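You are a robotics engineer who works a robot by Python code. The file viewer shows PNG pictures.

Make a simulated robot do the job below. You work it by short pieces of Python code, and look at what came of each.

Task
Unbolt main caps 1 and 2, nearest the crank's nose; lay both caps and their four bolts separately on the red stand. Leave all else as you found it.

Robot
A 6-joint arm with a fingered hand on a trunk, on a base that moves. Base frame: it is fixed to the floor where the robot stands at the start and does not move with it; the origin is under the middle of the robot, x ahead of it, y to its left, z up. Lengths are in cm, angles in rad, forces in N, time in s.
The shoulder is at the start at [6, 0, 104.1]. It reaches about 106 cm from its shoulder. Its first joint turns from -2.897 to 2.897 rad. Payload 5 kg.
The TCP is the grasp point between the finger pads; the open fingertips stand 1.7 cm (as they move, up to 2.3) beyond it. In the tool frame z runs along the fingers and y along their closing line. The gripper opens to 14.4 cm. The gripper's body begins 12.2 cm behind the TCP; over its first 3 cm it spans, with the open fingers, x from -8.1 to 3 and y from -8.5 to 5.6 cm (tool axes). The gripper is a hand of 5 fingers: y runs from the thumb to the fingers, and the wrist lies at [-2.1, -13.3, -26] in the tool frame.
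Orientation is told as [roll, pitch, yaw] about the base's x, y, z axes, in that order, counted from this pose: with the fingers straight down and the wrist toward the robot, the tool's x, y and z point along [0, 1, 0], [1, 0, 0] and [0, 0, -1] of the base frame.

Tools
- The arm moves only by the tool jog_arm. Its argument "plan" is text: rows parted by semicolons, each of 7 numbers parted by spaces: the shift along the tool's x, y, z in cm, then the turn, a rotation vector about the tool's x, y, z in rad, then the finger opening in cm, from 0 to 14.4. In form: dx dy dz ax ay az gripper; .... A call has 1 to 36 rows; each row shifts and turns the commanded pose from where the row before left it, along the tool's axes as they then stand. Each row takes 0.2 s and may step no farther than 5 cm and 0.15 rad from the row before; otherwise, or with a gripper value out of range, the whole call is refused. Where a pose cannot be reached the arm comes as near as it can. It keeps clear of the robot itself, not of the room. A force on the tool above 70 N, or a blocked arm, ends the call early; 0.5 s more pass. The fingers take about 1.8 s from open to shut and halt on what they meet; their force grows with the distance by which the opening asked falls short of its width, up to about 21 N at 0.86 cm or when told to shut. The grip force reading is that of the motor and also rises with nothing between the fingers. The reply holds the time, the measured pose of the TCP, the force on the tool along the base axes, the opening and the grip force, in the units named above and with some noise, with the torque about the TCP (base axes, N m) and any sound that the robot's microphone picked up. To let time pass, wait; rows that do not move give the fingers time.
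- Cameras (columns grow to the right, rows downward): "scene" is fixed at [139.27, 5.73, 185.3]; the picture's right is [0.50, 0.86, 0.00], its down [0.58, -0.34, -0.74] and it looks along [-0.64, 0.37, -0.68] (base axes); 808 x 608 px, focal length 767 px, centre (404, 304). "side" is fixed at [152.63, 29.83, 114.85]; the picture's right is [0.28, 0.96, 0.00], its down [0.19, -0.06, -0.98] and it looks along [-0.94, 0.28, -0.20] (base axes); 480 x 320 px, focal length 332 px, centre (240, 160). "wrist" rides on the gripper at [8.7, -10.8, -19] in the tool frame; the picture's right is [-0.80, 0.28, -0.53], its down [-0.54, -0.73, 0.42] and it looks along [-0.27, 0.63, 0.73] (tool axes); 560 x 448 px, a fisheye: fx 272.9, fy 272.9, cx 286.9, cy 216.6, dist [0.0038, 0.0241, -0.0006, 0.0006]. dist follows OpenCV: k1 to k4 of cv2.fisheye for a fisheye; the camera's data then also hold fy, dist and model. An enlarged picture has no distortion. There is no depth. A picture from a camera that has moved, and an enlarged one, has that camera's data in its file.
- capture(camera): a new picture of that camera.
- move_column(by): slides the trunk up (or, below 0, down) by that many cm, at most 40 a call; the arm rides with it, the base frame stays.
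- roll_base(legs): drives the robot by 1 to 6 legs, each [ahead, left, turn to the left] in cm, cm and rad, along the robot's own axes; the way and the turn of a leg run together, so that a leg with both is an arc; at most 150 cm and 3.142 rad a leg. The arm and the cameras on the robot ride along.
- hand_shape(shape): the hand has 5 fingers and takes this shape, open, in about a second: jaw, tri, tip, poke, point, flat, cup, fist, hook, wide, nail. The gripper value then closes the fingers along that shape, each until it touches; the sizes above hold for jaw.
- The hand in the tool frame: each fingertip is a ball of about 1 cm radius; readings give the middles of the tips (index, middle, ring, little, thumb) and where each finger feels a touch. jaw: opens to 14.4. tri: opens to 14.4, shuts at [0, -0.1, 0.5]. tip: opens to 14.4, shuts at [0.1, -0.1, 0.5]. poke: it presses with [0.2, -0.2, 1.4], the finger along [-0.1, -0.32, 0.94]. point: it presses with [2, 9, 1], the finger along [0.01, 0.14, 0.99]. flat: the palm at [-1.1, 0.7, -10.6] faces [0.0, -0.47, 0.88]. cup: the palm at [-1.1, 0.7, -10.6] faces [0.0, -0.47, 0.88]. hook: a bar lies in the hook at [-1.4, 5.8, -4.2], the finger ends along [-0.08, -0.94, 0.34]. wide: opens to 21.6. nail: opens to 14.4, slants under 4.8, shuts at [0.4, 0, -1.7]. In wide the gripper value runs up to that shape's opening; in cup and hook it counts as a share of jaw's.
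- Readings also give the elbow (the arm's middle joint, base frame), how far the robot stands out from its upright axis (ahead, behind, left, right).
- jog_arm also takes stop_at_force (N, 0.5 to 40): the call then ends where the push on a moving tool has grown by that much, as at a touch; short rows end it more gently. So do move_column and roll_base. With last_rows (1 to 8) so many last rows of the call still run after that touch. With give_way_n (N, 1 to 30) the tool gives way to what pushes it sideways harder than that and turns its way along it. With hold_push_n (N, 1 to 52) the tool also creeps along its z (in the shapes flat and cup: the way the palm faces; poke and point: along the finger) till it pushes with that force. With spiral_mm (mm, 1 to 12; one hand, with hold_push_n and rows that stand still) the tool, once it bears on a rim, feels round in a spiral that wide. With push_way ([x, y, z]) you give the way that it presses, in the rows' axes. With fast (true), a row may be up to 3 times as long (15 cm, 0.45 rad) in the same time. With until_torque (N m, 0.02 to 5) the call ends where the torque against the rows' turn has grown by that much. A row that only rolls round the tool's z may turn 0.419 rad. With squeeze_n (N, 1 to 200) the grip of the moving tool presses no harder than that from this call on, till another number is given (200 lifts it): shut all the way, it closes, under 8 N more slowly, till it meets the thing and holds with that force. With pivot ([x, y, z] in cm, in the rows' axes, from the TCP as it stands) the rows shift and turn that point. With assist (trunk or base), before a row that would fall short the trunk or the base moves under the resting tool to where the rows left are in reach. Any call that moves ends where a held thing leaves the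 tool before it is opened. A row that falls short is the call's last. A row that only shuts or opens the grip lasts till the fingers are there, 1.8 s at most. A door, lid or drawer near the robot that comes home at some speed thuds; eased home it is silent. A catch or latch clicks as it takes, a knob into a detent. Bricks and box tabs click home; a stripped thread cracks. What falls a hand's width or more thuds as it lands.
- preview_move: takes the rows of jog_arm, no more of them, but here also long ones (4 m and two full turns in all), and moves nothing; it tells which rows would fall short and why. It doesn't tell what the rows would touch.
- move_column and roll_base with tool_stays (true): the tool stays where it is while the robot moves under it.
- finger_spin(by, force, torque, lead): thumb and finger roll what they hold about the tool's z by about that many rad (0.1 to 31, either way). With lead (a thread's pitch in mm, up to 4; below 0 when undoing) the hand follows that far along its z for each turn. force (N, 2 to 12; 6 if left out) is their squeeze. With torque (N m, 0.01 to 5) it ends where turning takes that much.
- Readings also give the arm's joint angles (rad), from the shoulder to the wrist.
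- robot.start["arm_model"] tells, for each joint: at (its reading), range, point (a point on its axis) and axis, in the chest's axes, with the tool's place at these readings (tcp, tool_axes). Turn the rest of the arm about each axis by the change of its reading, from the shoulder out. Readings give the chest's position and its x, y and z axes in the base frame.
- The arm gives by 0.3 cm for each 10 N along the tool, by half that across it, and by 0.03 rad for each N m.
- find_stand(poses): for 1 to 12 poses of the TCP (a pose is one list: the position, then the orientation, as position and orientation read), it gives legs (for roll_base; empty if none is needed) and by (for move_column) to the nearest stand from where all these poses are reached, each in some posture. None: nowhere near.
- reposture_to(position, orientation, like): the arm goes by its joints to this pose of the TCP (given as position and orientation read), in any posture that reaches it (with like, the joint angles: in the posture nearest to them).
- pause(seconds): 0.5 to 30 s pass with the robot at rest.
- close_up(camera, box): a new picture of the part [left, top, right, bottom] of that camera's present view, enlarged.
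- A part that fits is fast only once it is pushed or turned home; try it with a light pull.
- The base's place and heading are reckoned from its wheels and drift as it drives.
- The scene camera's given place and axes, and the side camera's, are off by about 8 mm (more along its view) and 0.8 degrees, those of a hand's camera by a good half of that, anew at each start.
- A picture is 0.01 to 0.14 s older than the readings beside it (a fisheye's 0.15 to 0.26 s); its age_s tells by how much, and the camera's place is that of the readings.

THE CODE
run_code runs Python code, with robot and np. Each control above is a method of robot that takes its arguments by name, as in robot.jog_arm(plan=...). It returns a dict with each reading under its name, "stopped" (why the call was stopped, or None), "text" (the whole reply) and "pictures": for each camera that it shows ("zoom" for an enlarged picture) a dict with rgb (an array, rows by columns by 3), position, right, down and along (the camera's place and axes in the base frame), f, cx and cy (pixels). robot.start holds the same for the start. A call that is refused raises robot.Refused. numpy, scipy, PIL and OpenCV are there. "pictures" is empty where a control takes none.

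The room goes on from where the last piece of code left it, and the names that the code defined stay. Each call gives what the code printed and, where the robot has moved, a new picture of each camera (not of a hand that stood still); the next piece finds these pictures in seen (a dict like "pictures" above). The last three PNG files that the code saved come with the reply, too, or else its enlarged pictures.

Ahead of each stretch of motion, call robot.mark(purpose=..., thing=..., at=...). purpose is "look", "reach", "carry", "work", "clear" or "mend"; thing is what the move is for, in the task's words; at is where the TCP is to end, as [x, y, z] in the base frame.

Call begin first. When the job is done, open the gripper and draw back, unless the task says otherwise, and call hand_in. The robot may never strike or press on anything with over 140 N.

Request:
begin()

```text
The code runs in /workdir/runs/start0.
clock: 0.0
position: [53.37, 16.88, 116.91]
orientation: [0.0, 0.001, 0.004]
contact_force: [1.0, 0.2, 0.6]
wrist_torque: [0.02, 0.03, -0.02]
grip_width: 14.37
finger_force: 0.0
shape: jaw
fingertips: [[0.93, 8.13, 0.51], [-1.54, 8.14, 0.59], [-3.88, 8.29, 0.0], [-6.05, 8.03, -2.64], [-0.06, -8.31, 0.34]]
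joint angles: [-0.41, -0.225, 0.0, 1.806, -0.606, 1.145, 0.19]
elbow: [2.2, -1.59, 139.51]
trunk travel left (down, up): [-45.0, 14.0]
robot x, y, heading: [0.32, 0.12, -0.004]
stands out: [64.1, 31.9, 31.9, 31.9]
chest position: [0.01, 0.01, 104.09]
chest axes: [[1.0, 0.0, -0.0004], [0.0, 1.0, -0.0007], [0.0004, 0.0007, 1.0]]
at 0 s; pictures: scene, wrist, side
```

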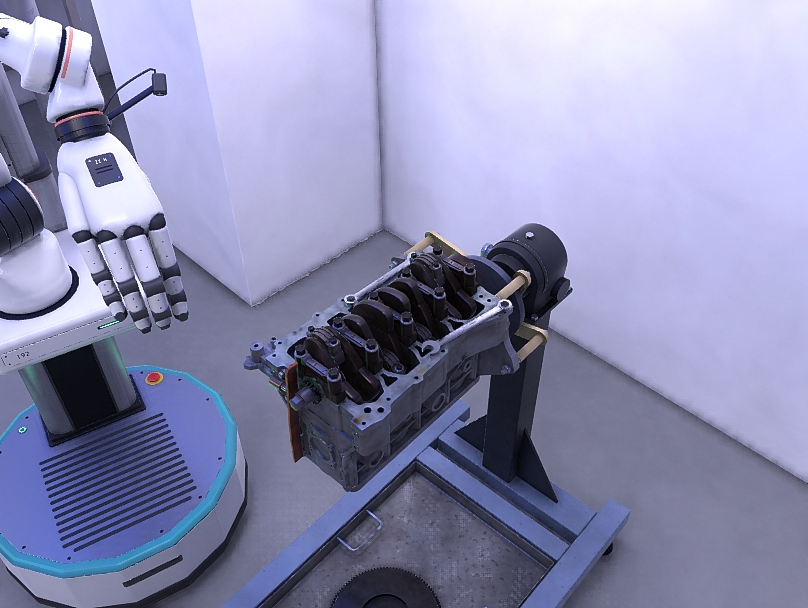

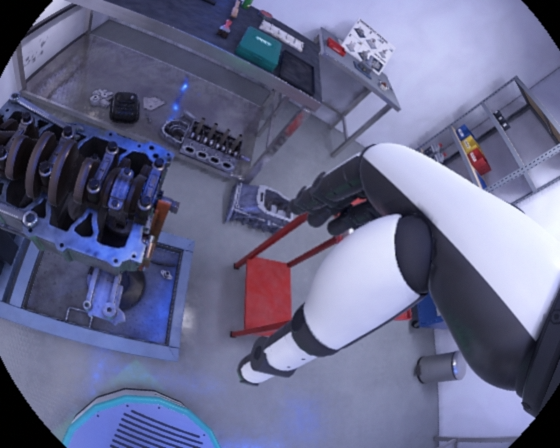

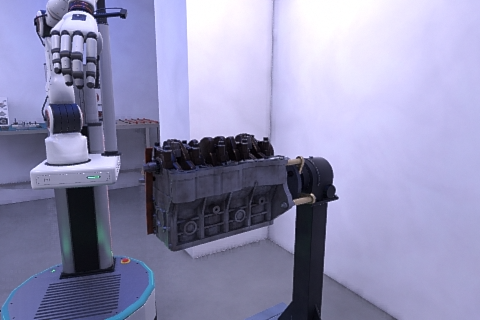

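```python
import json
s=robot.start
print({k:(v if k!='pictures' else None) for k,v in s.items() if k not in('text',)})
for k,p in s['pictures'].items():
    print(k,{kk:(vv if kk!='rgb' else vv.shape) for kk,vv in p.items()})
r=robot.close_up(camera='scene',box=[240,280,440,430])
z1=r['pictures']['zoom']
print({kk:(vv if kk!='rgb' else vv.shape) for kk,vv in z1.items()})
r=robot.close_up(camera='scene',box=[360,210,560,360])
z2=r['pictures']['zoom']
r=robot.close_up(camera='side',box=[130,115,290,222])
z3=r['pictures']['zoom']
```

```text
{'stopped': None, 'clock': 0.0, 'position': [53.37, 16.88, 116.91], 'orientation': [0.0, 0.001, 0.004], 'contact_force': [1.0, 0.2, 0.6], 'wrist_torque': [0.02, 0.03, -0.02], 'grip_width': 14.37, 'finger_force': 0.0, 'shape': 'jaw', 'fingertips': [[0.93, 8.13, 0.51], [-1.54, 8.14, 0.59], [-3.88, 8.29, 0.0], [-6.05, 8.03, -2.64], [-0.06, -8.31, 0.34]], 'joint angles': [-0.41, -0.225, 0.0, 1.806, -0.606, 1.145, 0.19], 'elbow': [2.2, -1.59, 139.51], 'trunk travel left (down, up)': [-45.0, 14.0], 'robot x, y, heading': [0.32, 0.12, -0.004], 'stands out': [64.1, 31.9, 31.9, 31.9], 'chest position': [0.01, 0.01, 104.09], 'chest axes': [[1.0, 0.0, -0.0004], [0.0, 1.0, -0.0007], [0.0004, 0.0007, 1.0]], 'pictures': None, 'arm_model': {'at': [-0.4105, -0.22497, 0.0, 1.80607, -0.60528, 1.14494, 0.19042], 'range': [[-2.86234, 2.86234], [-1.46608, 2.05949], [0.0, 0.0], [0.03491, 2.56563], [-2.86234, 2.86234], [-2.86234, 2.86234], [-3.00197, 3.00197]], 'point': [[5.96, -0.06, -17.14], [5.95, -0.08, 0.03], [3.78, -1.03, 10.37], [2.2, -1.73, 35.38], [14.27, 3.52, 39.17], [39.85, 14.66, 38.9], [44.06, 14.66, 33.32]], 'axis': [[0.0004, 0.0007, -1.0], [-0.3991, 0.9169, 0.0005], [0.0, 0.0, 0.0], [-0.3991, 0.9169, 0.0005], [0.9169, 0.3991, -0.0094], [0.17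, 0.8509, -0.497], [0.602, 0.0011, -0.7985]], 'slides': [False, False, False, False, False, False, False], 'tcp': [53.19, 16.82, 12.89], 'tool_axes': [[-0.0003, 1.0, 0.0012], [1.0, 0.0003, 0.0002], [0.0002, 0.0012, -1.0]]}}
scene {'position': array([139.27,   5.73, 185.3 ]), 'right': array([0.5041, 0.8636, 0.    ]), 'down': array([ 0.5844, -0.3411, -0.7363]), 'along': array([-0.6359,  0.3712, -0.6767]), 'f': 766.9, 'cx': 404.0, 'cy': 304.0, 'age_s': 0.065, 'rgb': (608, 808, 3)}
wrist {'position': array([ 42.43,  25.66, 135.88]), 'right': array([ 0.2842, -0.796 ,  0.5345]), 'down': array([-0.7257, -0.543 , -0.4227]), 'along': array([ 0.6266, -0.2677, -0.7319]), 'f': 272.9, 'cx': 286.9, 'cy': 216.6, 'fy': 272.9, 'dist': array([ 0.0038,  0.0241, -0.0006,  0.0006]), 'model': 'fisheye', 'age_s': 0.181, 'rgb': (448, 560, 3)}
side {'position': array([152.63,  29.83, 114.85]), 'right': array([0.2834, 0.959 , 0.    ]), 'down': array([ 0.1941, -0.0574, -0.9793]), 'along': array([-0.9391,  0.2775, -0.2024]), 'f': 332.1, 'cx': 240.0, 'cy': 160.0, 'age_s': 0.055, 'rgb': (320, 480, 3)}
{'position': array([139.27,   5.73, 185.3 ]), 'right': array([0.5041, 0.8636, 0.    ]), 'down': array([ 0.5844, -0.3411, -0.7363]), 'along': array([-0.6359,  0.3712, -0.6767]), 'f': 3098.4, 'cx': 662.6, 'cy': 98.0, 'age_s': 0.065, 'rgb': (608, 808, 3)}
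at 0 s; pictures: 002_zoom.png, 003_zoom.png, 004_zoom.png
```

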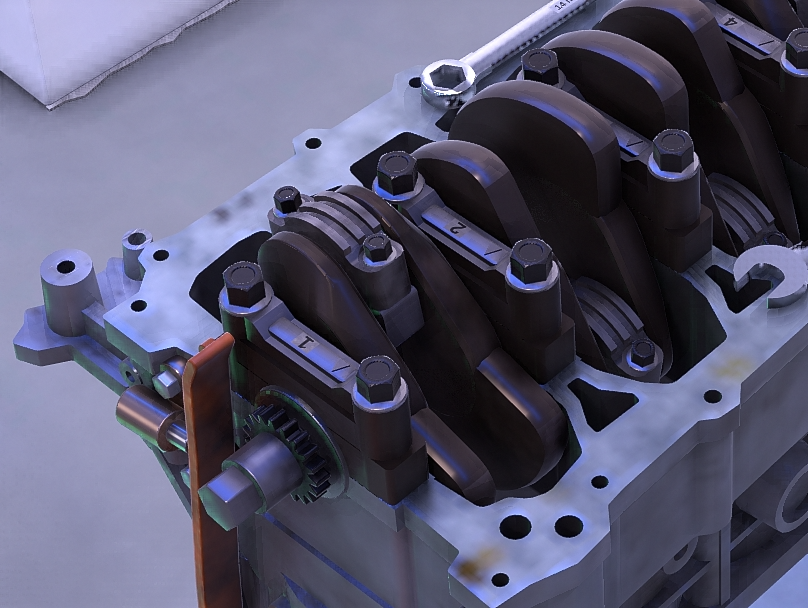

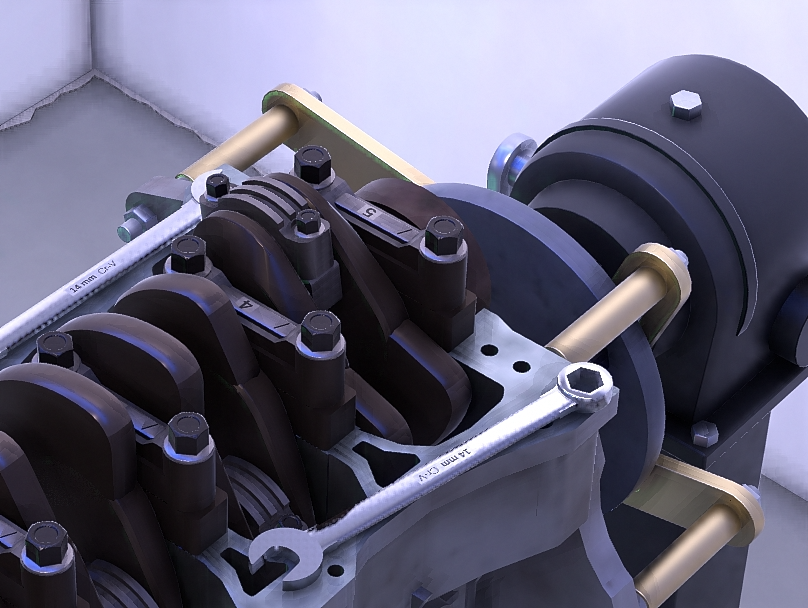

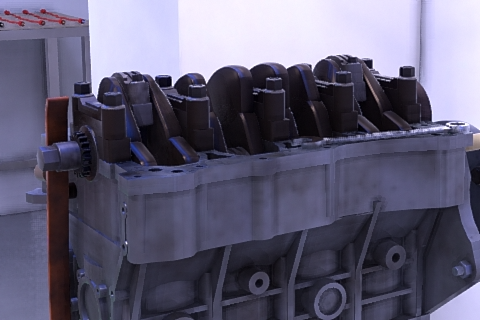

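```python
r=robot.close_up(camera='wrist',box=[0,90,220,290]); w1=r['pictures']['zoom']
print({kk:(vv if kk!='rgb' else vv.shape) for kk,vv in w1.items()})
r=robot.close_up(camera='wrist',box=[200,170,450,370]); w2=r['pictures']['zoom']
r=robot.close_up(camera='wrist',box=[90,130,200,230]); w3=r['pictures']['zoom']
```

```text
{'position': array([ 42.43,  25.66, 135.88]), 'right': array([ 0.2842, -0.796 ,  0.5345]), 'down': array([-0.7257, -0.543 , -0.4227]), 'along': array([ 0.6266, -0.2677, -0.7319]), 'f': 357.7, 'cx': 649.6, 'cy': 345.9, 'age_s': 0.181, 'rgb': (560, 560, 3)}
at 0 s; pictures: 005_zoom.png, 006_zoom.png, 007_zoom.png
```

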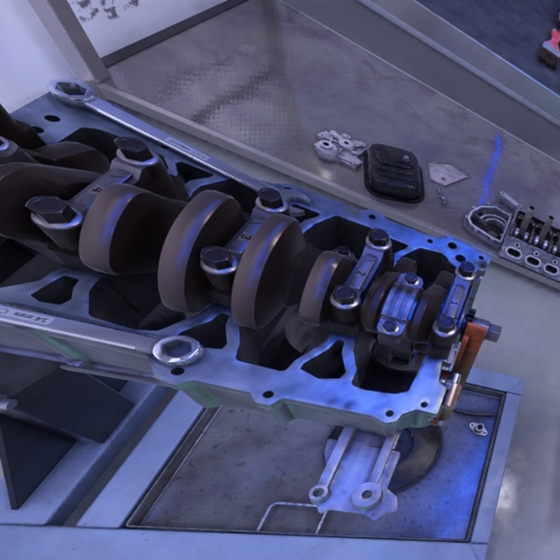

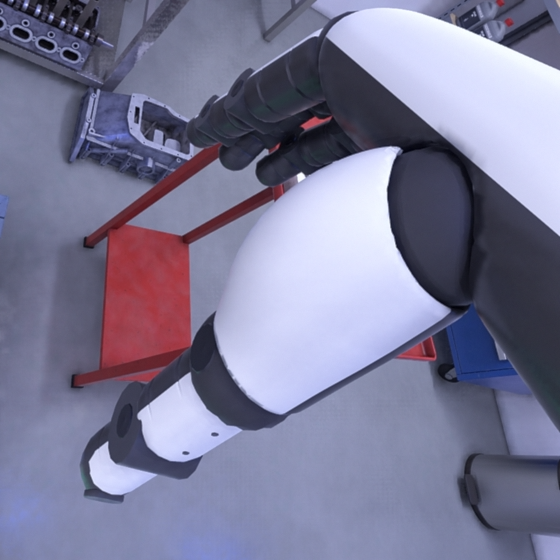

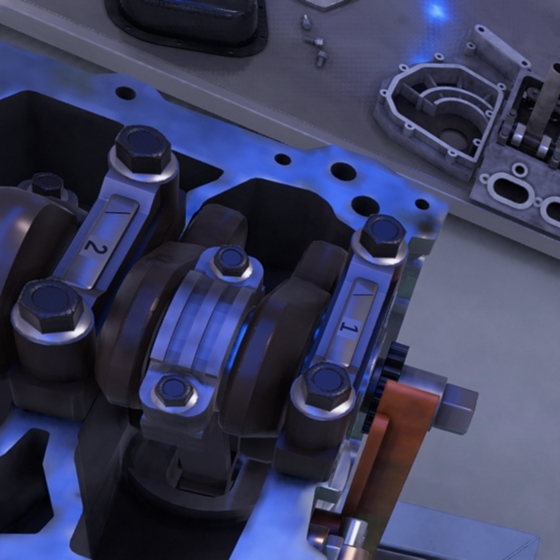

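```python
import cv2
from PIL import Image, ImageDraw
from scipy.spatial.transform import Rotation as Rot
np.set_printoptions(precision=2,suppress=True,linewidth=160)
def ray(p,u,v):
    if p.get('model')=='fisheye':
        K=np.array([[p['f'],0,p['cx']],[0,p['fy'],p['cy']],[0,0,1]])
        x=(u-p['cx'])/p['f']; y=(v-p['cy'])/p['fy']; rd=np.hypot(x,y); th=rd
        k=p['dist']
        for i in range(30):
            th=rd/(1+k[0]*th**2+k[1]*th**4+k[2]*th**6+k[3]*th**8)
        d=np.sin(th)*(x*p['right']+y*p['down'])/max(rd,1e-9)+np.cos(th)*p['along']
    else:
        d=(u-p['cx'])/p['f']*p['right']+(v-p['cy'])/p['f']*p['down']+p['along']
    return np.array(p['position'],float),d/np.linalg.norm(d)
def proj(p,X):
    d=np.array(X,float)-p['position']
    x,y,z=d@p['right'],d@p['down'],d@p['along']
    if p.get('model')=='fisheye':
        r=np.hypot(x,y); th=np.arctan2(r,z); k=p['dist']
        rd=th*(1+k[0]*th**2+k[1]*th**4+k[2]*th**6+k[3]*th**8)
        return np.array([p['cx']+p['f']*rd*x/r,p['cy']+p['fy']*rd*y/r])
    return np.array([p['cx']+p['f']*x/z,p['cy']+p['f']*y/z])
def tri(*obs):
    A=np.zeros((3,3));b=np.zeros(3);rs=[]
    for p,u,v in obs:
        o,d=ray(p,u,v);M=np.eye(3)-np.outer(d,d);A+=M;b+=M@o;rs.append((o,M))
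    X=np.linalg.solve(A,b)
    return X,np.array([np.linalg.norm(M@(X-o)) for o,M in rs])
def onz(p,u,v,z):
    o,d=ray(p,u,v);return o+d*(z-o[2])/d[2]
B={}
for n,a,b,c in [('1n',(242,275),(327,381),(82,85)),('1f',(378,370),(383,230),(113,95)),('2n',(396,163),(50,299),(164,77)),('2f',(531,252),(143,142),(198,87))]:
    print(n,tri((z1,*a),(w3,*b),(z3,*c)),tri((z1,*a),(w3,*b)),tri((z1,*a),(z3,*c)))
print('ring near',tri((z1,448,75),(w1,177,349)))
print('ring far',tri((z2,585,378),(w1,71,90)))
for uv in [(88,243),(76,382)]: print(onz(w2,*uv,0))
for uv in [(108,232),(186,238),(102,368),(190,352)]: print([onz(w2,*uv,z) for z in (10,20)])
```

```text
1n (array([ 60.3 ,  33.4 , 100.84]), array([0.13, 0.09, 0.19])) (array([ 60.3 ,  33.34, 100.71]), array([0.01, 0.01])) (array([ 60.46,  33.41, 100.93]), array([0.15, 0.15]))
1f (array([ 67.2 ,  35.68, 100.84]), array([0.16, 0.11, 0.21])) (array([ 67.22,  35.66, 100.64]), array([0.01, 0.01])) (array([ 67.51,  35.65, 101.02]), array([0.14, 0.14]))
2n (array([ 57.83,  41.14, 100.89]), array([0.09, 0.14, 0.21])) (array([ 57.82,  41.08, 100.77]), array([0.03, 0.03])) (array([ 57.99,  41.16, 101.  ]), array([0.13, 0.13]))
2f (array([ 64.75,  43.37, 100.84]), array([0.1 , 0.14, 0.18])) (array([ 64.74,  43.37, 100.67]), array([0.04, 0.04])) (array([ 65.01,  43.35, 101.01]), array([0.09, 0.09]))
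ring near (array([49.25, 47.49, 95.74]), array([0.12, 0.12]))
ring far (array([63.81, 69.8 , 95.63]), array([0.23, 0.23]))
[107.37  -6.83   0.  ]
[ 71.7  -20.09   0.  ]
[array([108.66,  -8.37,  10.  ]), array([103.4 ,  -5.67,  20.  ])]
[array([120.86, -32.5 ,  10.  ]), array([114.63, -27.88,  20.  ])]
[array([ 75.08, -21.74,  10.  ]), array([ 72.48, -17.97,  20.  ])]
[array([ 89.47, -44.96,  10.  ]), array([ 85.74, -39.35,  20.  ])]
at 0 s; pictures: none, as the robot has not moved
```

```python
r=robot.close_up(camera='scene',box=[330,230,465,331]); z4=r['pictures']['zoom']
r=robot.close_up(camera='scene',box=[400,280,535,381]); z5=r['pictures']['zoom']
r=robot.close_up(camera='scene',box=[275,305,410,406]); z6=r['pictures']['zoom']
```

```text
at 0 s; pictures: 008_zoom.png, 009_zoom.png, 010_zoom.png
```

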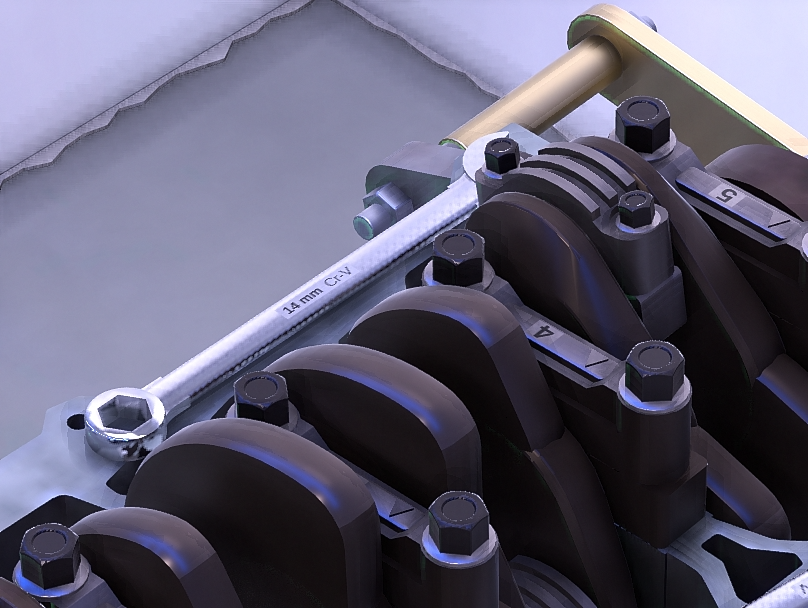

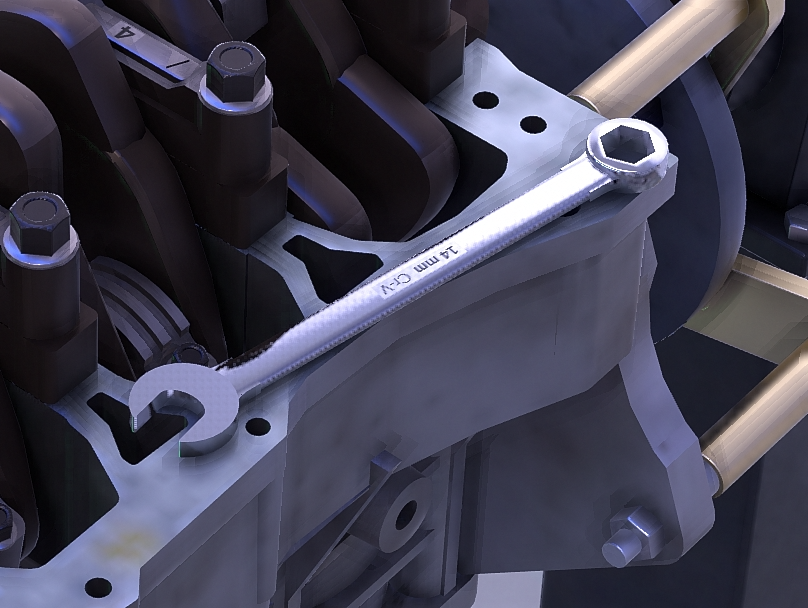

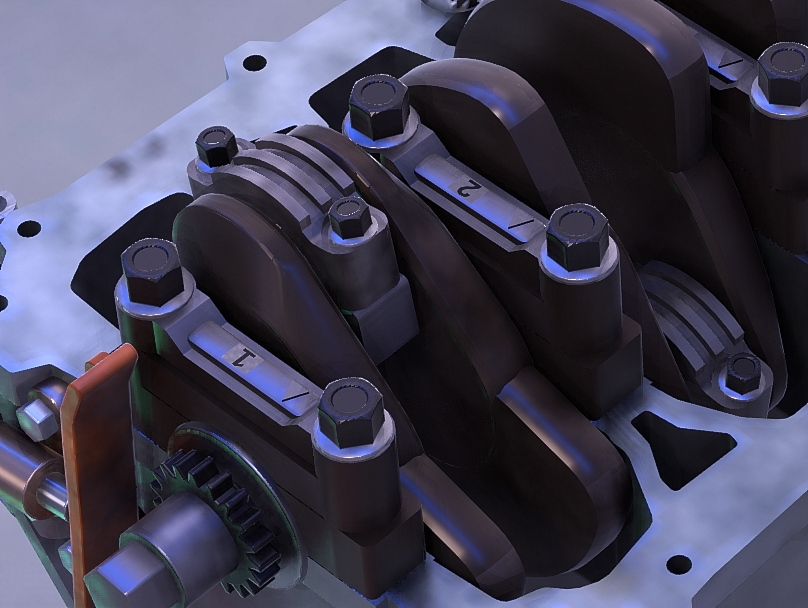

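```python
r=robot.close_up(camera='side',box=[210,130,290,183]); s4=r['pictures']['zoom']
r=robot.close_up(camera='side',box=[140,130,220,183]); s5=r['pictures']['zoom']
r=robot.close_up(camera='wrist',box=[0,170,75,260]); w4=r['pictures']['zoom']
```

```text
at 0 s; pictures: 011_zoom.png, 012_zoom.png, 013_zoom.png
```

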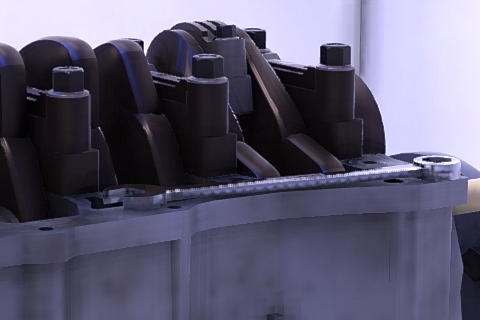

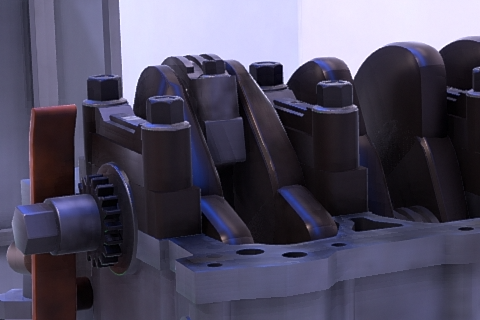

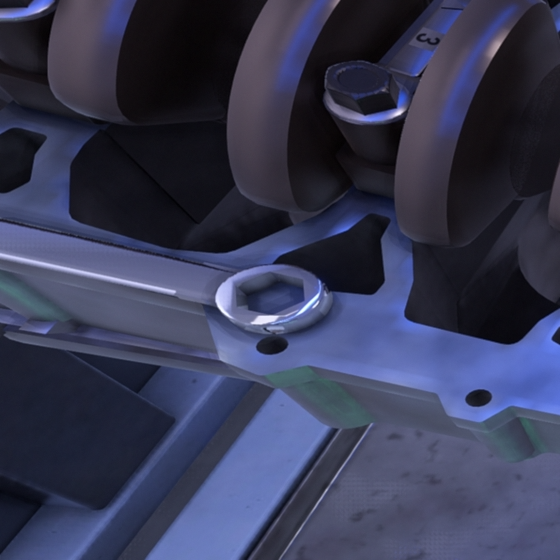

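```python
def projN(p,X):
    d=X-p['position']
    x,y,z=d@p['right'],d@p['down'],d@p['along']
    if p.get('model')=='fisheye':
        r=np.hypot(x,y); th=np.arctan2(r,z); k=p['dist']
        rd=th*(1+k[0]*th**2+k[1]*th**4+k[2]*th**6+k[3]*th**8)
        return p['cx']+p['f']*rd*x/r,p['cy']+p['fy']*rd*y/r
    return p['cx']+p['f']*x/z,p['cy']+p['f']*y/z
def topview(p,c,z,half,ppc,grid=1.0,gam=0.7,halfy=None):
    # picture: right = +x, up = +y
    hy=halfy or half
    n=int(2*half*ppc); m=int(2*hy*ppc)
    xs=c[0]+(np.arange(n)-n/2)/ppc; ys=c[1]-(np.arange(m)-m/2)/ppc
    X,Y=np.meshgrid(xs,ys); P=np.stack([X,Y,np.full_like(X,z)],-1)
    u,v=projN(p,P)
    im=cv2.remap(np.ascontiguousarray(p['rgb']),u.astype('f4'),v.astype('f4'),cv2.INTER_CUBIC)
    im=(255*(im/255.)**gam).astype('u1')
    if grid:
        for gx in np.arange(np.ceil(xs[0]/grid)*grid,xs[-1],grid):
            px=int(round((gx-c[0])*ppc+n/2)); cv2.line(im,(px,0),(px,8),(255,255,0),1); cv2.putText(im,'%g'%gx,(px-8,20),0,0.35,(255,255,0),1)
        for gy in np.arange(np.ceil(ys[-1]/grid)*grid,ys[0],grid):
            py=int(round(-(gy-c[1])*ppc+m/2)); cv2.line(im,(0,py),(8,py),(255,255,0),1); cv2.putText(im,'%g'%gy,(10,py+4),0,0.35,(255,255,0),1)
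    return im
def save(im,n): Image.fromarray(im).save(n)
B={'1n':np.array([60.3,33.34,100.71]),'1f':np.array([67.22,35.66,100.7]),'2n':np.array([57.82,41.08,100.7]),'2f':np.array([64.74,43.37,100.7])}
row1=np.hstack([topview(z6,B[k],100.7,1.6,90,gam=0.5) for k in B])
row2=np.hstack([topview(w3,B[k],100.7,1.6,90,gam=0.5) for k in B])
save(np.vstack([row1,row2]),'a.png')
save(np.hstack([topview(z4,(46,58),95.7,7,36,halfy=14),topview(z5,(65,59),95.7,7,36,halfy=14)]),'b.png')
save(np.vstack([np.hstack([topview(z4,(49.25,47.5),95.7,2.5,90),topview(w4,(49.25,47.5),95.7,2.5,90)]),np.hstack([topview(z5,(63.8,69.8),95.7,2.5,90),topview(w1,(63.8,69.8),95.7,2.5,90)])]),'c.png')
```

```text
at 0 s; pictures: a.png, b.png, c.png
```

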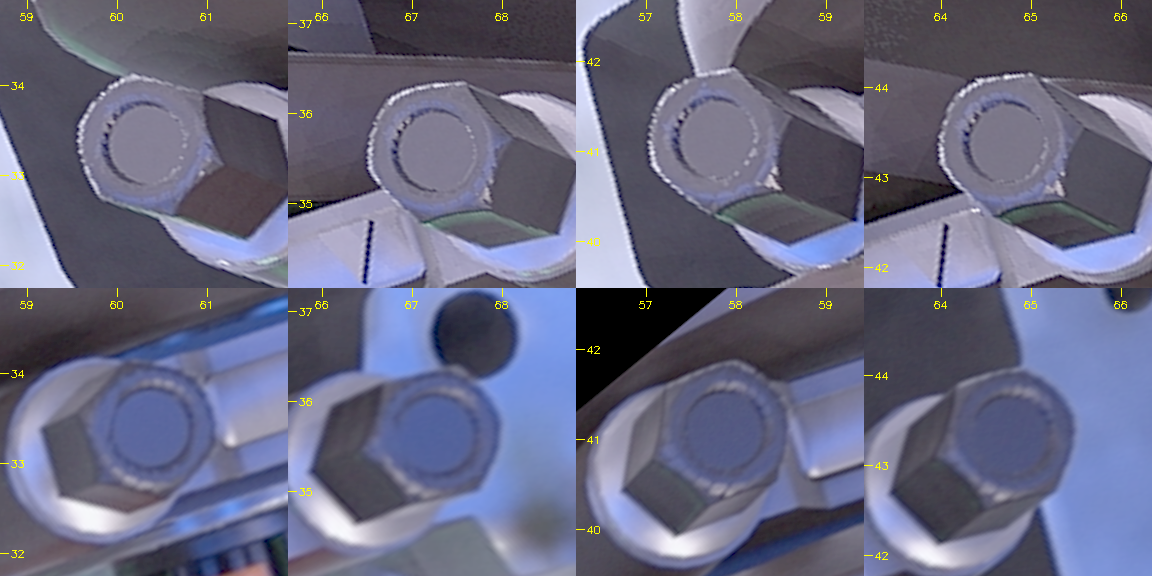

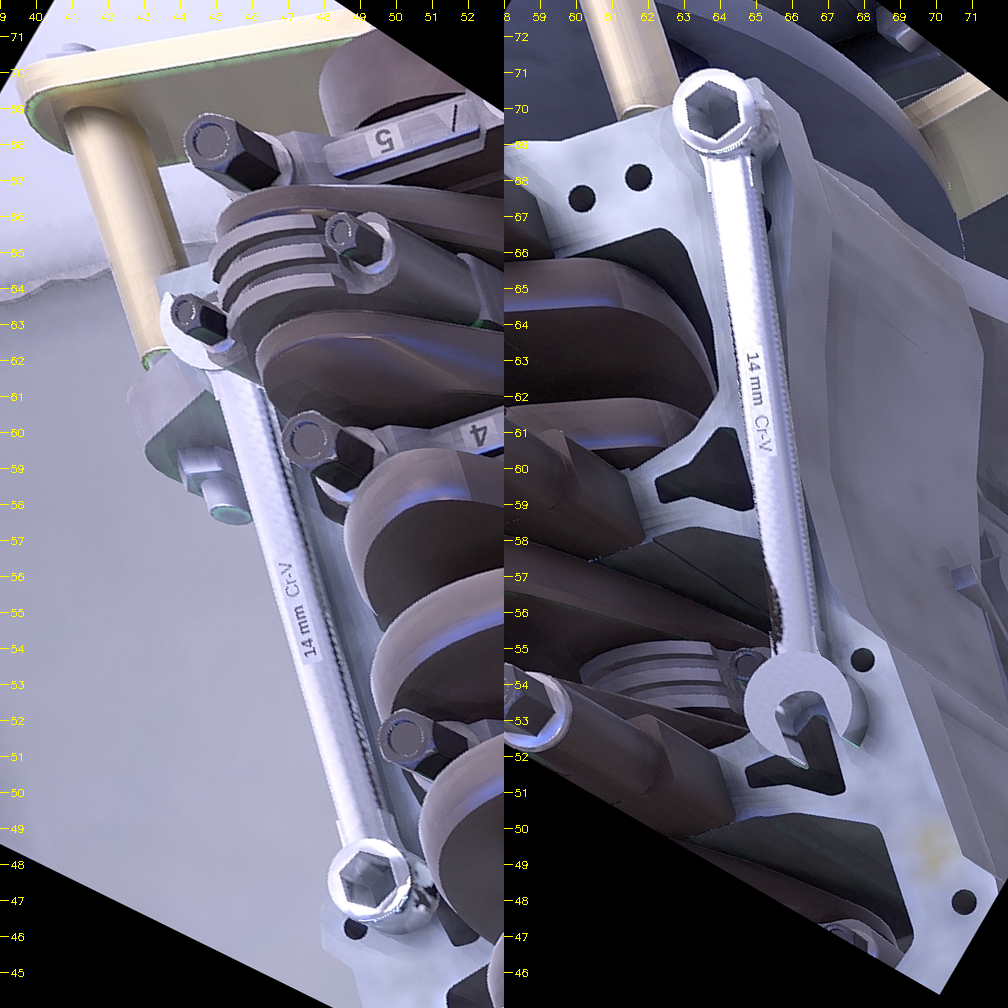

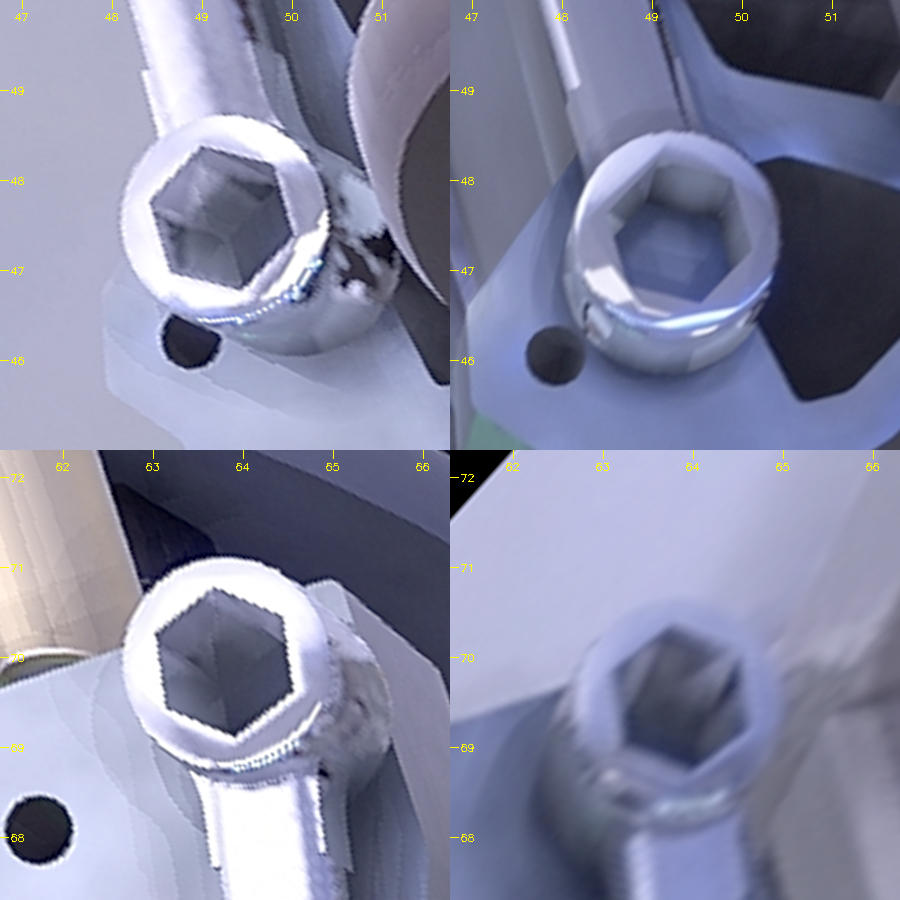

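```python
S0=robot.start['pictures']['scene']; W0=robot.start['pictures']['wrist']; D0=robot.start['pictures']['side']
print('deck holes')
print(tri((z1,515,527),(w3,365,205)),tri((z1,568,526),(w3,343,171)),tri((z1,500,580),(w3,422,204)),tri((z1,599,482),(w3,283,159)),tri((z1,713,396),(w3,125,93)))
print(tri((z6,254,63),(w4,479,398)),tri((z4,77,421),(w4,272,345)))
print('orange',tri((z6,133,348),(s5,76,105),(w3,385,381)),tri((z6,68,388),(s5,32,108),(w3,440,397)))
print('rod bolts',tri((z6,216,138),(w3,174,389)),tri((z6,349,208),(w3,231,260)))
print('pillar',onz(S0,253,305,0),onz(S0,384,231,0),onz(S0,172,245,0))
print('stand leg',tri((S0,468,403),(W0,0,310)))
for z in (10,14,18): print(z,onz(S0,462,400,z),onz(S0,225,605,z),onz(W0,178,352,z),onz(W0,194,241,z),onz(W0,0,305,z))
im=topview(W0,(50,10),0,90,4,grid=10,gam=1)
im2=topview(S0,(50,10),0,90,4,grid=10,gam=1)
save(np.hstack([im,im2]),'a.png')
save(np.hstack([topview(z4,(47,56),94.8,7,36,halfy=14),topview(w1,(47,56),94.8,7,36,halfy=14),topview(z5,(65,59),94.8,7,36,halfy=14)]),'b.png')
```

```text
deck holes
(array([71.96, 38.62, 94.79]), array([0.01, 0.01])) (array([72.92, 40.35, 94.78]), array([0., 0.])) (array([73.87, 36.96, 94.75]), array([0.01, 0.01])) (array([71.64, 42.39, 94.78]), array([0.02, 0.02])) (array([70.08, 48.34, 94.77]), array([0.07, 0.07]))
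(array([49.24, 41.03, 94.83]), array([0.06, 0.06])) (array([48.03, 46.54, 94.87]), array([0.06, 0.06]))
orange (array([62.04, 32.08, 99.97]), array([0.25, 0.3 , 0.13])) (array([ 62.58,  30.15, 100.05]), array([0.29, 0.3 , 0.08]))
rod bolts (array([ 57.24,  36.63, 100.76]), array([0.03, 0.03])) (array([ 62.02,  38.2 , 101.51]), array([0.04, 0.04]))
pillar [-61.54  60.61   0.  ] [-75.98 122.16   0.  ] [-109.77   46.43    0.  ]
stand leg (array([26.01, 84.87, 15.74]), array([7.76, 7.76]))
10 [19.66 95.52 10.  ] [44.11 12.22 10.  ] [50.75  3.77 10.  ] [102.44  20.97  10.  ] [25.97 80.19 10.  ]
14 [22.39 93.47 14.  ] [46.29 12.07 14.  ] [50.49  4.47 14.  ] [100.53  21.12  14.  ] [26.49 78.46 14.  ]
18 [25.12 91.42 18.  ] [48.46 11.92 18.  ] [50.22  5.16 18.  ] [98.62 21.27 18.  ] [27.01 76.73 18.  ]
at 0 s; pictures: a.png, b.png
```

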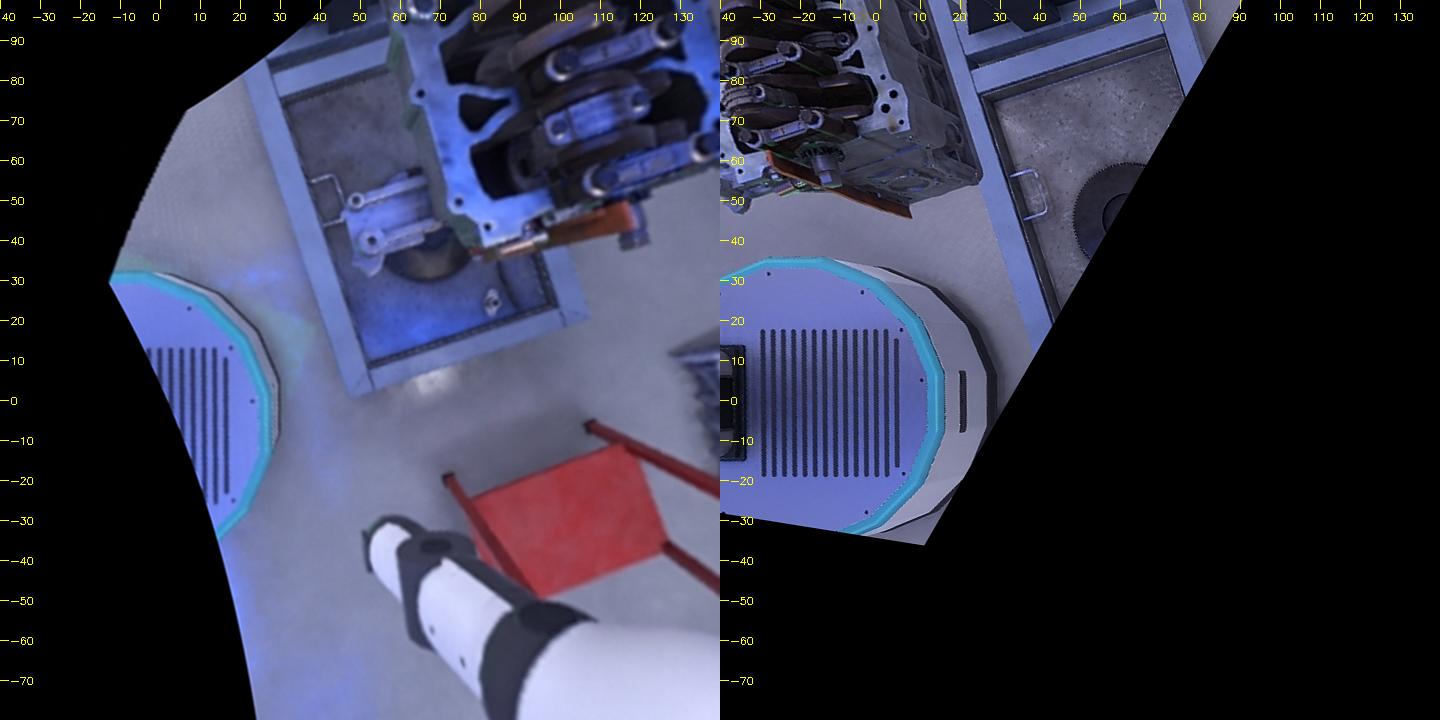

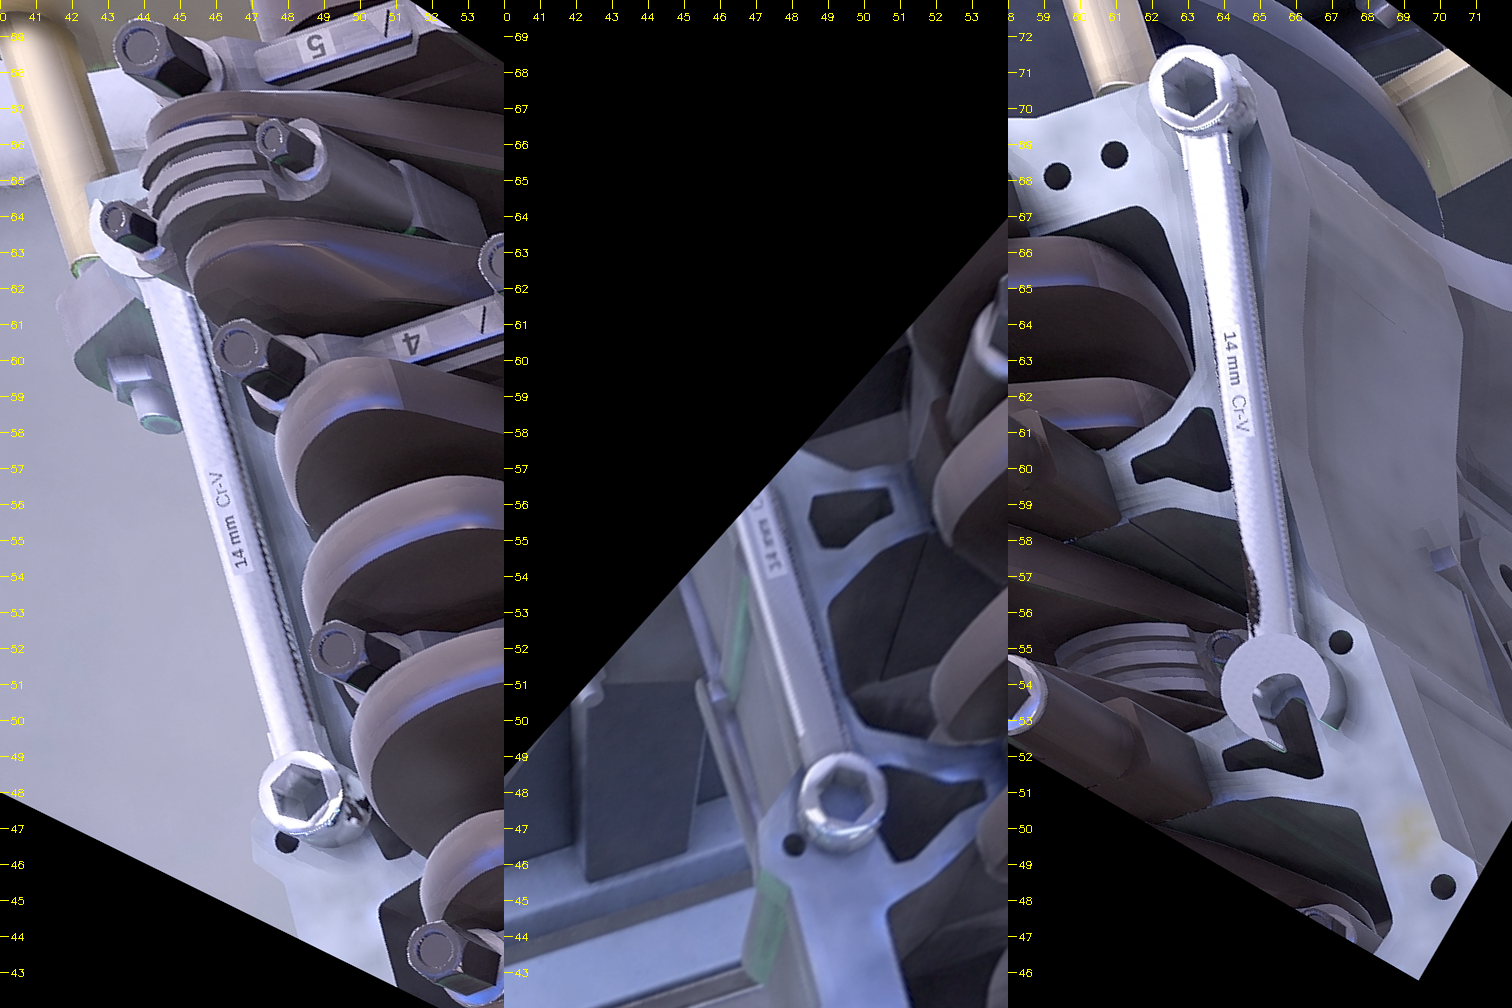

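```python
AM=robot.start['arm_model']
R0=np.array([[0,1,0],[1,0,0],[0,0,-1.]]).T   # columns: tool axes in base
def Rof(o): return Rot.from_euler('xyz',o).as_matrix()@R0
def Oof(R): return Rot.from_matrix(R@R0.T).as_euler('xyz')
q0=np.array(AM['at']); PT=np.array(AM['point']); AX=np.array(AM['axis']); RG=np.array(AM['range'])
def fk(q):
    R=np.eye(3);t=np.zeros(3);pts=[]
    for i in range(7):
        pts.append(R@PT[i]+t)
        if i==2: continue
        Ri=Rot.from_rotvec(AX[i]/np.linalg.norm(AX[i])*(q[i]-q0[i])).as_matrix()
        t=t+R@(PT[i]-Ri@PT[i]); R=R@Ri
    return R@np.array(AM['tcp'])+t,R@np.array(AM['tool_axes']).T,np.array(pts)
from scipy.optimize import least_squares
IDX=[0,1,3,4,5,6]
def ik(p,R,chest,qs,hd=0):
    Rc=Rot.from_euler('z',hd).as_matrix()
    p=Rc.T@(np.array(p)-chest); R=Rc.T@R
    def f(x):
        q=np.zeros(7);q[IDX]=x;P,Q,_=fk(q)
        return np.r_[P-p,30*Rot.from_matrix(Q@R.T).as_rotvec()]
    s=least_squares(f,np.clip(np.array(qs)[IDX],RG[IDX,0]+1e-3,RG[IDX,1]-1e-3),bounds=(RG[IDX,0],RG[IDX,1]))
    q=np.zeros(7);q[IDX]=s.x
    return q,np.linalg.norm(s.fun)
def onbolt(k,phi,L=10):
    a=np.radians(phi); return np.r_[B[k][:2]+L*np.array([np.cos(a),np.sin(a)]),100.6],[0,0,a+np.pi/2]
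poses=[('pick',[65.3,59,95.8],[0,0,0.14])]+[(k+str(ph),*onbolt(k,ph)) for k,ph in [('2f',12),('2f',52),('2f',-48),('1f',-52),('1f',-12),('1f',-112),('1n',-75),('1n',-135),('2n',-162),('2n',-122)]]
for chest in ([0,0,104.1],[5,22,104.1],[5,22,118],[12,5,118]):
    print(chest); q=q0
    for n,p,o in poses:
        q,e=ik(p,Rof(o),np.array(chest),q0); print('  ',n,q,round(e,2))
```

```text
[0, 0, 104.1]
   pick [-0.87  0.94  0.    0.73 -0.82  1.2   0.56] 0.0
   2f12 [-0.42  1.18  0.    0.21  0.08  1.79 -1.87] 4.87
   2f52 [-0.52  1.19  0.    0.21 -0.08  2.1  -2.54] 10.98
   2f-48 [-0.42  0.54  0.    1.26  0.06  0.85 -0.69] 0.0
   1f-52 [-0.3   0.5   0.    1.33  0.11  0.84 -0.77] 0.0
   1f-12 [-0.28  1.08  0.    0.36  0.06  1.67 -1.6 ] 0.0
   1f-112 [-0.59  0.28  0.    1.65 -0.96  1.09  1.  ] 0.0
   1n-75 [-0.39  0.14  0.    1.82 -0.31  0.63  0.07] 0.0
   1n-135 [-0.76  0.19  0.    1.76 -1.12  1.49  1.35] 0.0
   2n-162 [-0.95  0.52  0.    1.29 -1.25  2.13  1.49] 0.0
   2n-122 [-0.84  0.22  0.    1.73 -1.09  1.39  1.27] 0.0
[5, 22, 104.1]
   pick [-0.67  0.31  0.    1.72 -0.75  0.71  0.74] 0.0
   2f12 [-0.16  0.8   0.    0.85  0.05  1.86 -2.25] 0.0
   2f52 [-0.31  1.03  0.    0.46 -0.42  2.51 -3.  ] 2.06
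   2f-48 [-0.07  0.25  0.    1.69  0.34  0.88 -1.23] 0.0
   1f-52 [ 0.08  0.28  0.    1.64  0.35  0.94 -1.32] 0.0
   1f-12 [ 0.03  0.64  0.    1.11  0.19  1.57 -2.  ] 0.0
   1f-112 [-0.19 -0.08  0.    2.07 -0.76  0.77  0.73] 0.0
   1n-75 [ 0.09 -0.09  0.    2.08  0.22  0.67 -0.8 ] 0.0
   1n-135 [-0.37 -0.27  0.    2.25 -1.04  1.18  1.18] 0.0
   2n-162 [-0.73 -0.03  0.    2.02 -1.14  1.77  1.59] 0.0
   2n-122 [-0.5  -0.28  0.    2.26 -1.    1.11  1.12] 0.0
[5, 22, 118]
   pick [-0.67  0.5   0.    1.82 -1.05  0.45  1.23] 0.0
   2f12 [-0.16  0.87  0.    1.07  0.21  1.56 -2.3 ] 0.0
   2f52 [-0.31  1.17  0.    0.53 -0.28  2.27 -2.96] 0.0
   2f-48 [-0.07  0.4   0.    1.84  0.68  0.6  -1.48] 0.0
   1f-52 [ 0.08  0.43  0.    1.79  0.67  0.67 -1.55] 0.0
   1f-12 [ 0.03  0.75  0.    1.28  0.36  1.3  -2.09] 0.0
   1f-112 [-0.19  0.12  0.    2.23 -1.11  0.46  1.31] 0.0
   1n-75 [ 0.09  0.11  0.    2.24  0.81  0.32 -1.24] 0.0
   1n-135 [-0.37 -0.04  0.    2.42 -1.19  0.85  1.67] 0.0
   2n-162 [-0.73  0.17  0.    2.17 -1.03  1.4   1.95] 0.0
   2n-122 [-0.5  -0.05  0.    2.43 -1.2   0.79  1.63] 0.0
[12, 5, 118]
   pick [-0.97  0.69  0.    1.52 -1.03  0.75  1.25] 0.0
   2f12 [-0.43  0.81  0.    1.17  0.34  1.31 -2.03] 0.0
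   2f52 [-0.55  1.25  0.    0.38 -0.14  2.15 -2.64] 0.0
   2f-48 [-0.43  0.34  0.    1.93  0.55  0.35 -0.96] 0.0
   1f-52 [-0.27  0.31  0.    1.98  0.66  0.39 -1.15] 0.0
   1f-12 [-0.25  0.61  0.    1.52  0.52  1.01 -1.86] 0.0
   1f-112 [-0.65  0.13  0.    2.21 -1.18  0.79  1.57] 0.0
   1n-75 [-0.39 -0.    0.    2.37 -0.58  0.17  0.59] 0.0
   1n-135 [-0.88  0.07  0.    2.29 -1.11  1.19  1.84] 0.0
   2n-162 [-1.08  0.38  0.    1.87 -0.96  1.67  2.03] 0.0
   2n-122 [-0.98  0.11  0.    2.24 -1.13  1.12  1.79] 0.0
at 0 s; pictures: none, as the robot has not moved
```

```python
for z in (60,70,75,80,85,90): print(z,onz(w2,436,358,z),onz(w2,330,118,z),onz(w2,220,146,z))
poses=[('pick',[65.6,57.5,95.8],[0,0,0.14])]+[(k+str(ph),*onbolt(k,ph,11.5)) for k,ph in [('2f',-48),('2f',10),('1f',-52),('1f',8),('1f',-112),('1n',-75),('1n',-135),('2n',-162),('2n',-112)]]
poses+=[('b'+k,B[k],[0,0,0.3]) for k in B]+[('stand',[84,-26,80],[0,0,-0.3]),('stand2',[94,-26,80],[0,0,-0.3])]
for chest in ([13,3,104.1],[13,3,112],[16,-6,104]):
    print(chest); q=q0
    for n,p,o in poses:
        q,e=ik(p,Rof(o),np.array(chest),q0); print('  ',n,q,round(e,2))
r=robot.close_up(camera='wrist',box=[280,190,370,260]); w5=r['pictures']['zoom']
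r=robot.close_up(camera='wrist',box=[370,270,460,350]); w6=r['pictures']['zoom']
r=robot.close_up(camera='scene',box=[30,130,250,350]); h1=r['pictures']['zoom']
```

```text
60 [ 98.34 -82.65  60.  ] [148.36 -40.04  60.  ] [114.76 -10.17  60.  ]
70 [ 90.97 -68.37  70.  ] [134.4  -31.38  70.  ] [105.23  -5.45  70.  ]
75 [ 87.28 -61.24  75.  ] [127.42 -27.05  75.  ] [100.46  -3.09  75.  ]
80 [ 83.6 -54.1  80. ] [120.44 -22.73  80.  ] [95.7  -0.73 80.  ]
85 [ 79.92 -46.96  85.  ] [113.46 -18.4   85.  ] [90.93  1.63 85.  ]
90 [ 76.23 -39.83  90.  ] [106.48 -14.07  90.  ] [86.17  3.99 90.  ]
[13, 3, 104.1]
   pick [-0.98  0.53  0.    1.41 -0.91  0.99  0.92] 0.0
   2f-48 [-0.44  0.18  0.    1.77  0.14  0.68 -0.67] 0.0
   2f10 [-0.45  0.76  0.    0.92  0.18  1.57 -1.88] 0.0
   1f-52 [-0.29  0.14  0.    1.82  0.21  0.7  -0.81] 0.0
   1f8 [-0.33  0.71  0.    1.    0.17  1.61 -1.99] 0.0
   1f-112 [-0.68 -0.09  0.    2.08 -1.01  1.1   1.14] 0.0
   1n-75 [-0.41 -0.23  0.    2.21 -0.33  0.61  0.11] 0.0
   1n-135 [-0.94 -0.15  0.    2.14 -1.13  1.58  1.48] 0.0
   2n-162 [-1.13  0.23  0.    1.71 -1.14  2.09  1.73] 0.0
   2n-112 [-0.96 -0.16  0.    2.15 -1.08  1.3   1.29] 0.0
   b1n [-0.7  -0.14  0.    2.12 -0.61  0.69  0.51] 0.0
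   b1f [-0.64  0.05  0.    1.92 -0.55  0.67  0.42] 0.0
   b2n [-0.88 -0.03  0.    2.02 -0.76  0.78  0.73] 0.0
   b2f [-0.8   0.14  0.    1.82 -0.69  0.76  0.61] 0.0
   stand [ 0.48  0.66  0.    1.63  0.38  0.29 -0.66] 0.0
   stand2 [ 0.41  0.89  0.    1.21  0.05  0.47 -0.37] 0.0
[13, 3, 112]
   pick [-0.98  0.61  0.    1.49 -0.96  0.85  1.11] 0.0
   2f-48 [-0.44  0.26  0.    1.87  0.31  0.48 -0.76] 0.0
   2f10 [-0.45  0.79  0.    1.06  0.28  1.4  -1.92] 0.0
   1f-52 [-0.29  0.22  0.    1.92  0.41  0.51 -0.93] 0.0
   1f8 [-0.32  0.75  0.    1.13  0.27  1.44 -2.03] 0.0
   1f-112 [-0.68  0.01  0.    2.19 -1.08  0.93  1.38] 0.0
   1n-75 [-0.41 -0.13  0.    2.33 -0.38  0.36  0.3 ] 0.0
   1n-135 [-0.94 -0.05  0.    2.25 -1.09  1.37  1.69] 0.0
   2n-162 [-1.13  0.31  0.    1.81 -1.01  1.86  1.93] 0.0
   2n-112 [-0.96 -0.06  0.    2.26 -1.11  1.12  1.53] 0.0
   b1n [-0.7  -0.04  0.    2.23 -0.74  0.47  0.79] 0.0
   b1f [-0.64  0.14  0.    2.03 -0.65  0.47  0.64] 0.0
   b2n [-0.88  0.06  0.    2.12 -0.89  0.59  1.  ] 0.0
   b2f [-0.8   0.22  0.    1.92 -0.79  0.58  0.84] 0.0
   stand [ 0.48  0.8   0.    1.61  0.82  0.16 -1.05] 0.0
   stand2 [ 0.41  1.01  0.    1.2   0.15  0.34 -0.4 ] 0.0
[16, -6, 104]
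   pick [-1.09  0.72  0.    1.09 -0.94  1.19  0.88] 0.0
   2f-48 [-0.63  0.24  0.    1.7  -0.05  0.66 -0.35] 0.0
   2f10 [-0.58  0.84  0.    0.78  0.16  1.53 -1.71] 0.0
   1f-52 [-0.49  0.15  0.    1.8   0.04  0.65 -0.48] 0.0
   1f8 [-0.47  0.74  0.    0.95  0.19  1.52 -1.82] 0.0
   1f-112 [-0.89  0.03  0.    1.95 -1.06  1.26  1.25] 0.0
   1n-75 [-0.67 -0.17  0.    2.16 -0.61  0.69  0.52] 0.0
   1n-135 [-1.11  0.02  0.    1.96 -1.14  1.72  1.55] 0.0
   2n-162 [-1.25  0.43  0.    1.43 -1.2   2.27  1.69] 0.0
   2n-112 [-1.14  0.01  0.    1.97 -1.11  1.44  1.37] 0.0
   b1n [-0.91 -0.02  0.    2.   -0.78  0.8   0.75] 0.0
   b1f [-0.82  0.15  0.    1.8  -0.71  0.78  0.63] 0.0
   b2n [-1.05  0.12  0.    1.84 -0.86  0.91  0.87] 0.0
   b2f [-0.96  0.27  0.    1.65 -0.79  0.89  0.74] 0.0
   stand [ 0.35  0.51  0.    1.87  0.23  0.14 -0.34] 0.0
   stand2 [ 0.3   0.73  0.    1.5  -0.09  0.31 -0.07] 0.0
at 0 s; pictures: 014_zoom.png, 015_zoom.png, 016_zoom.png
```

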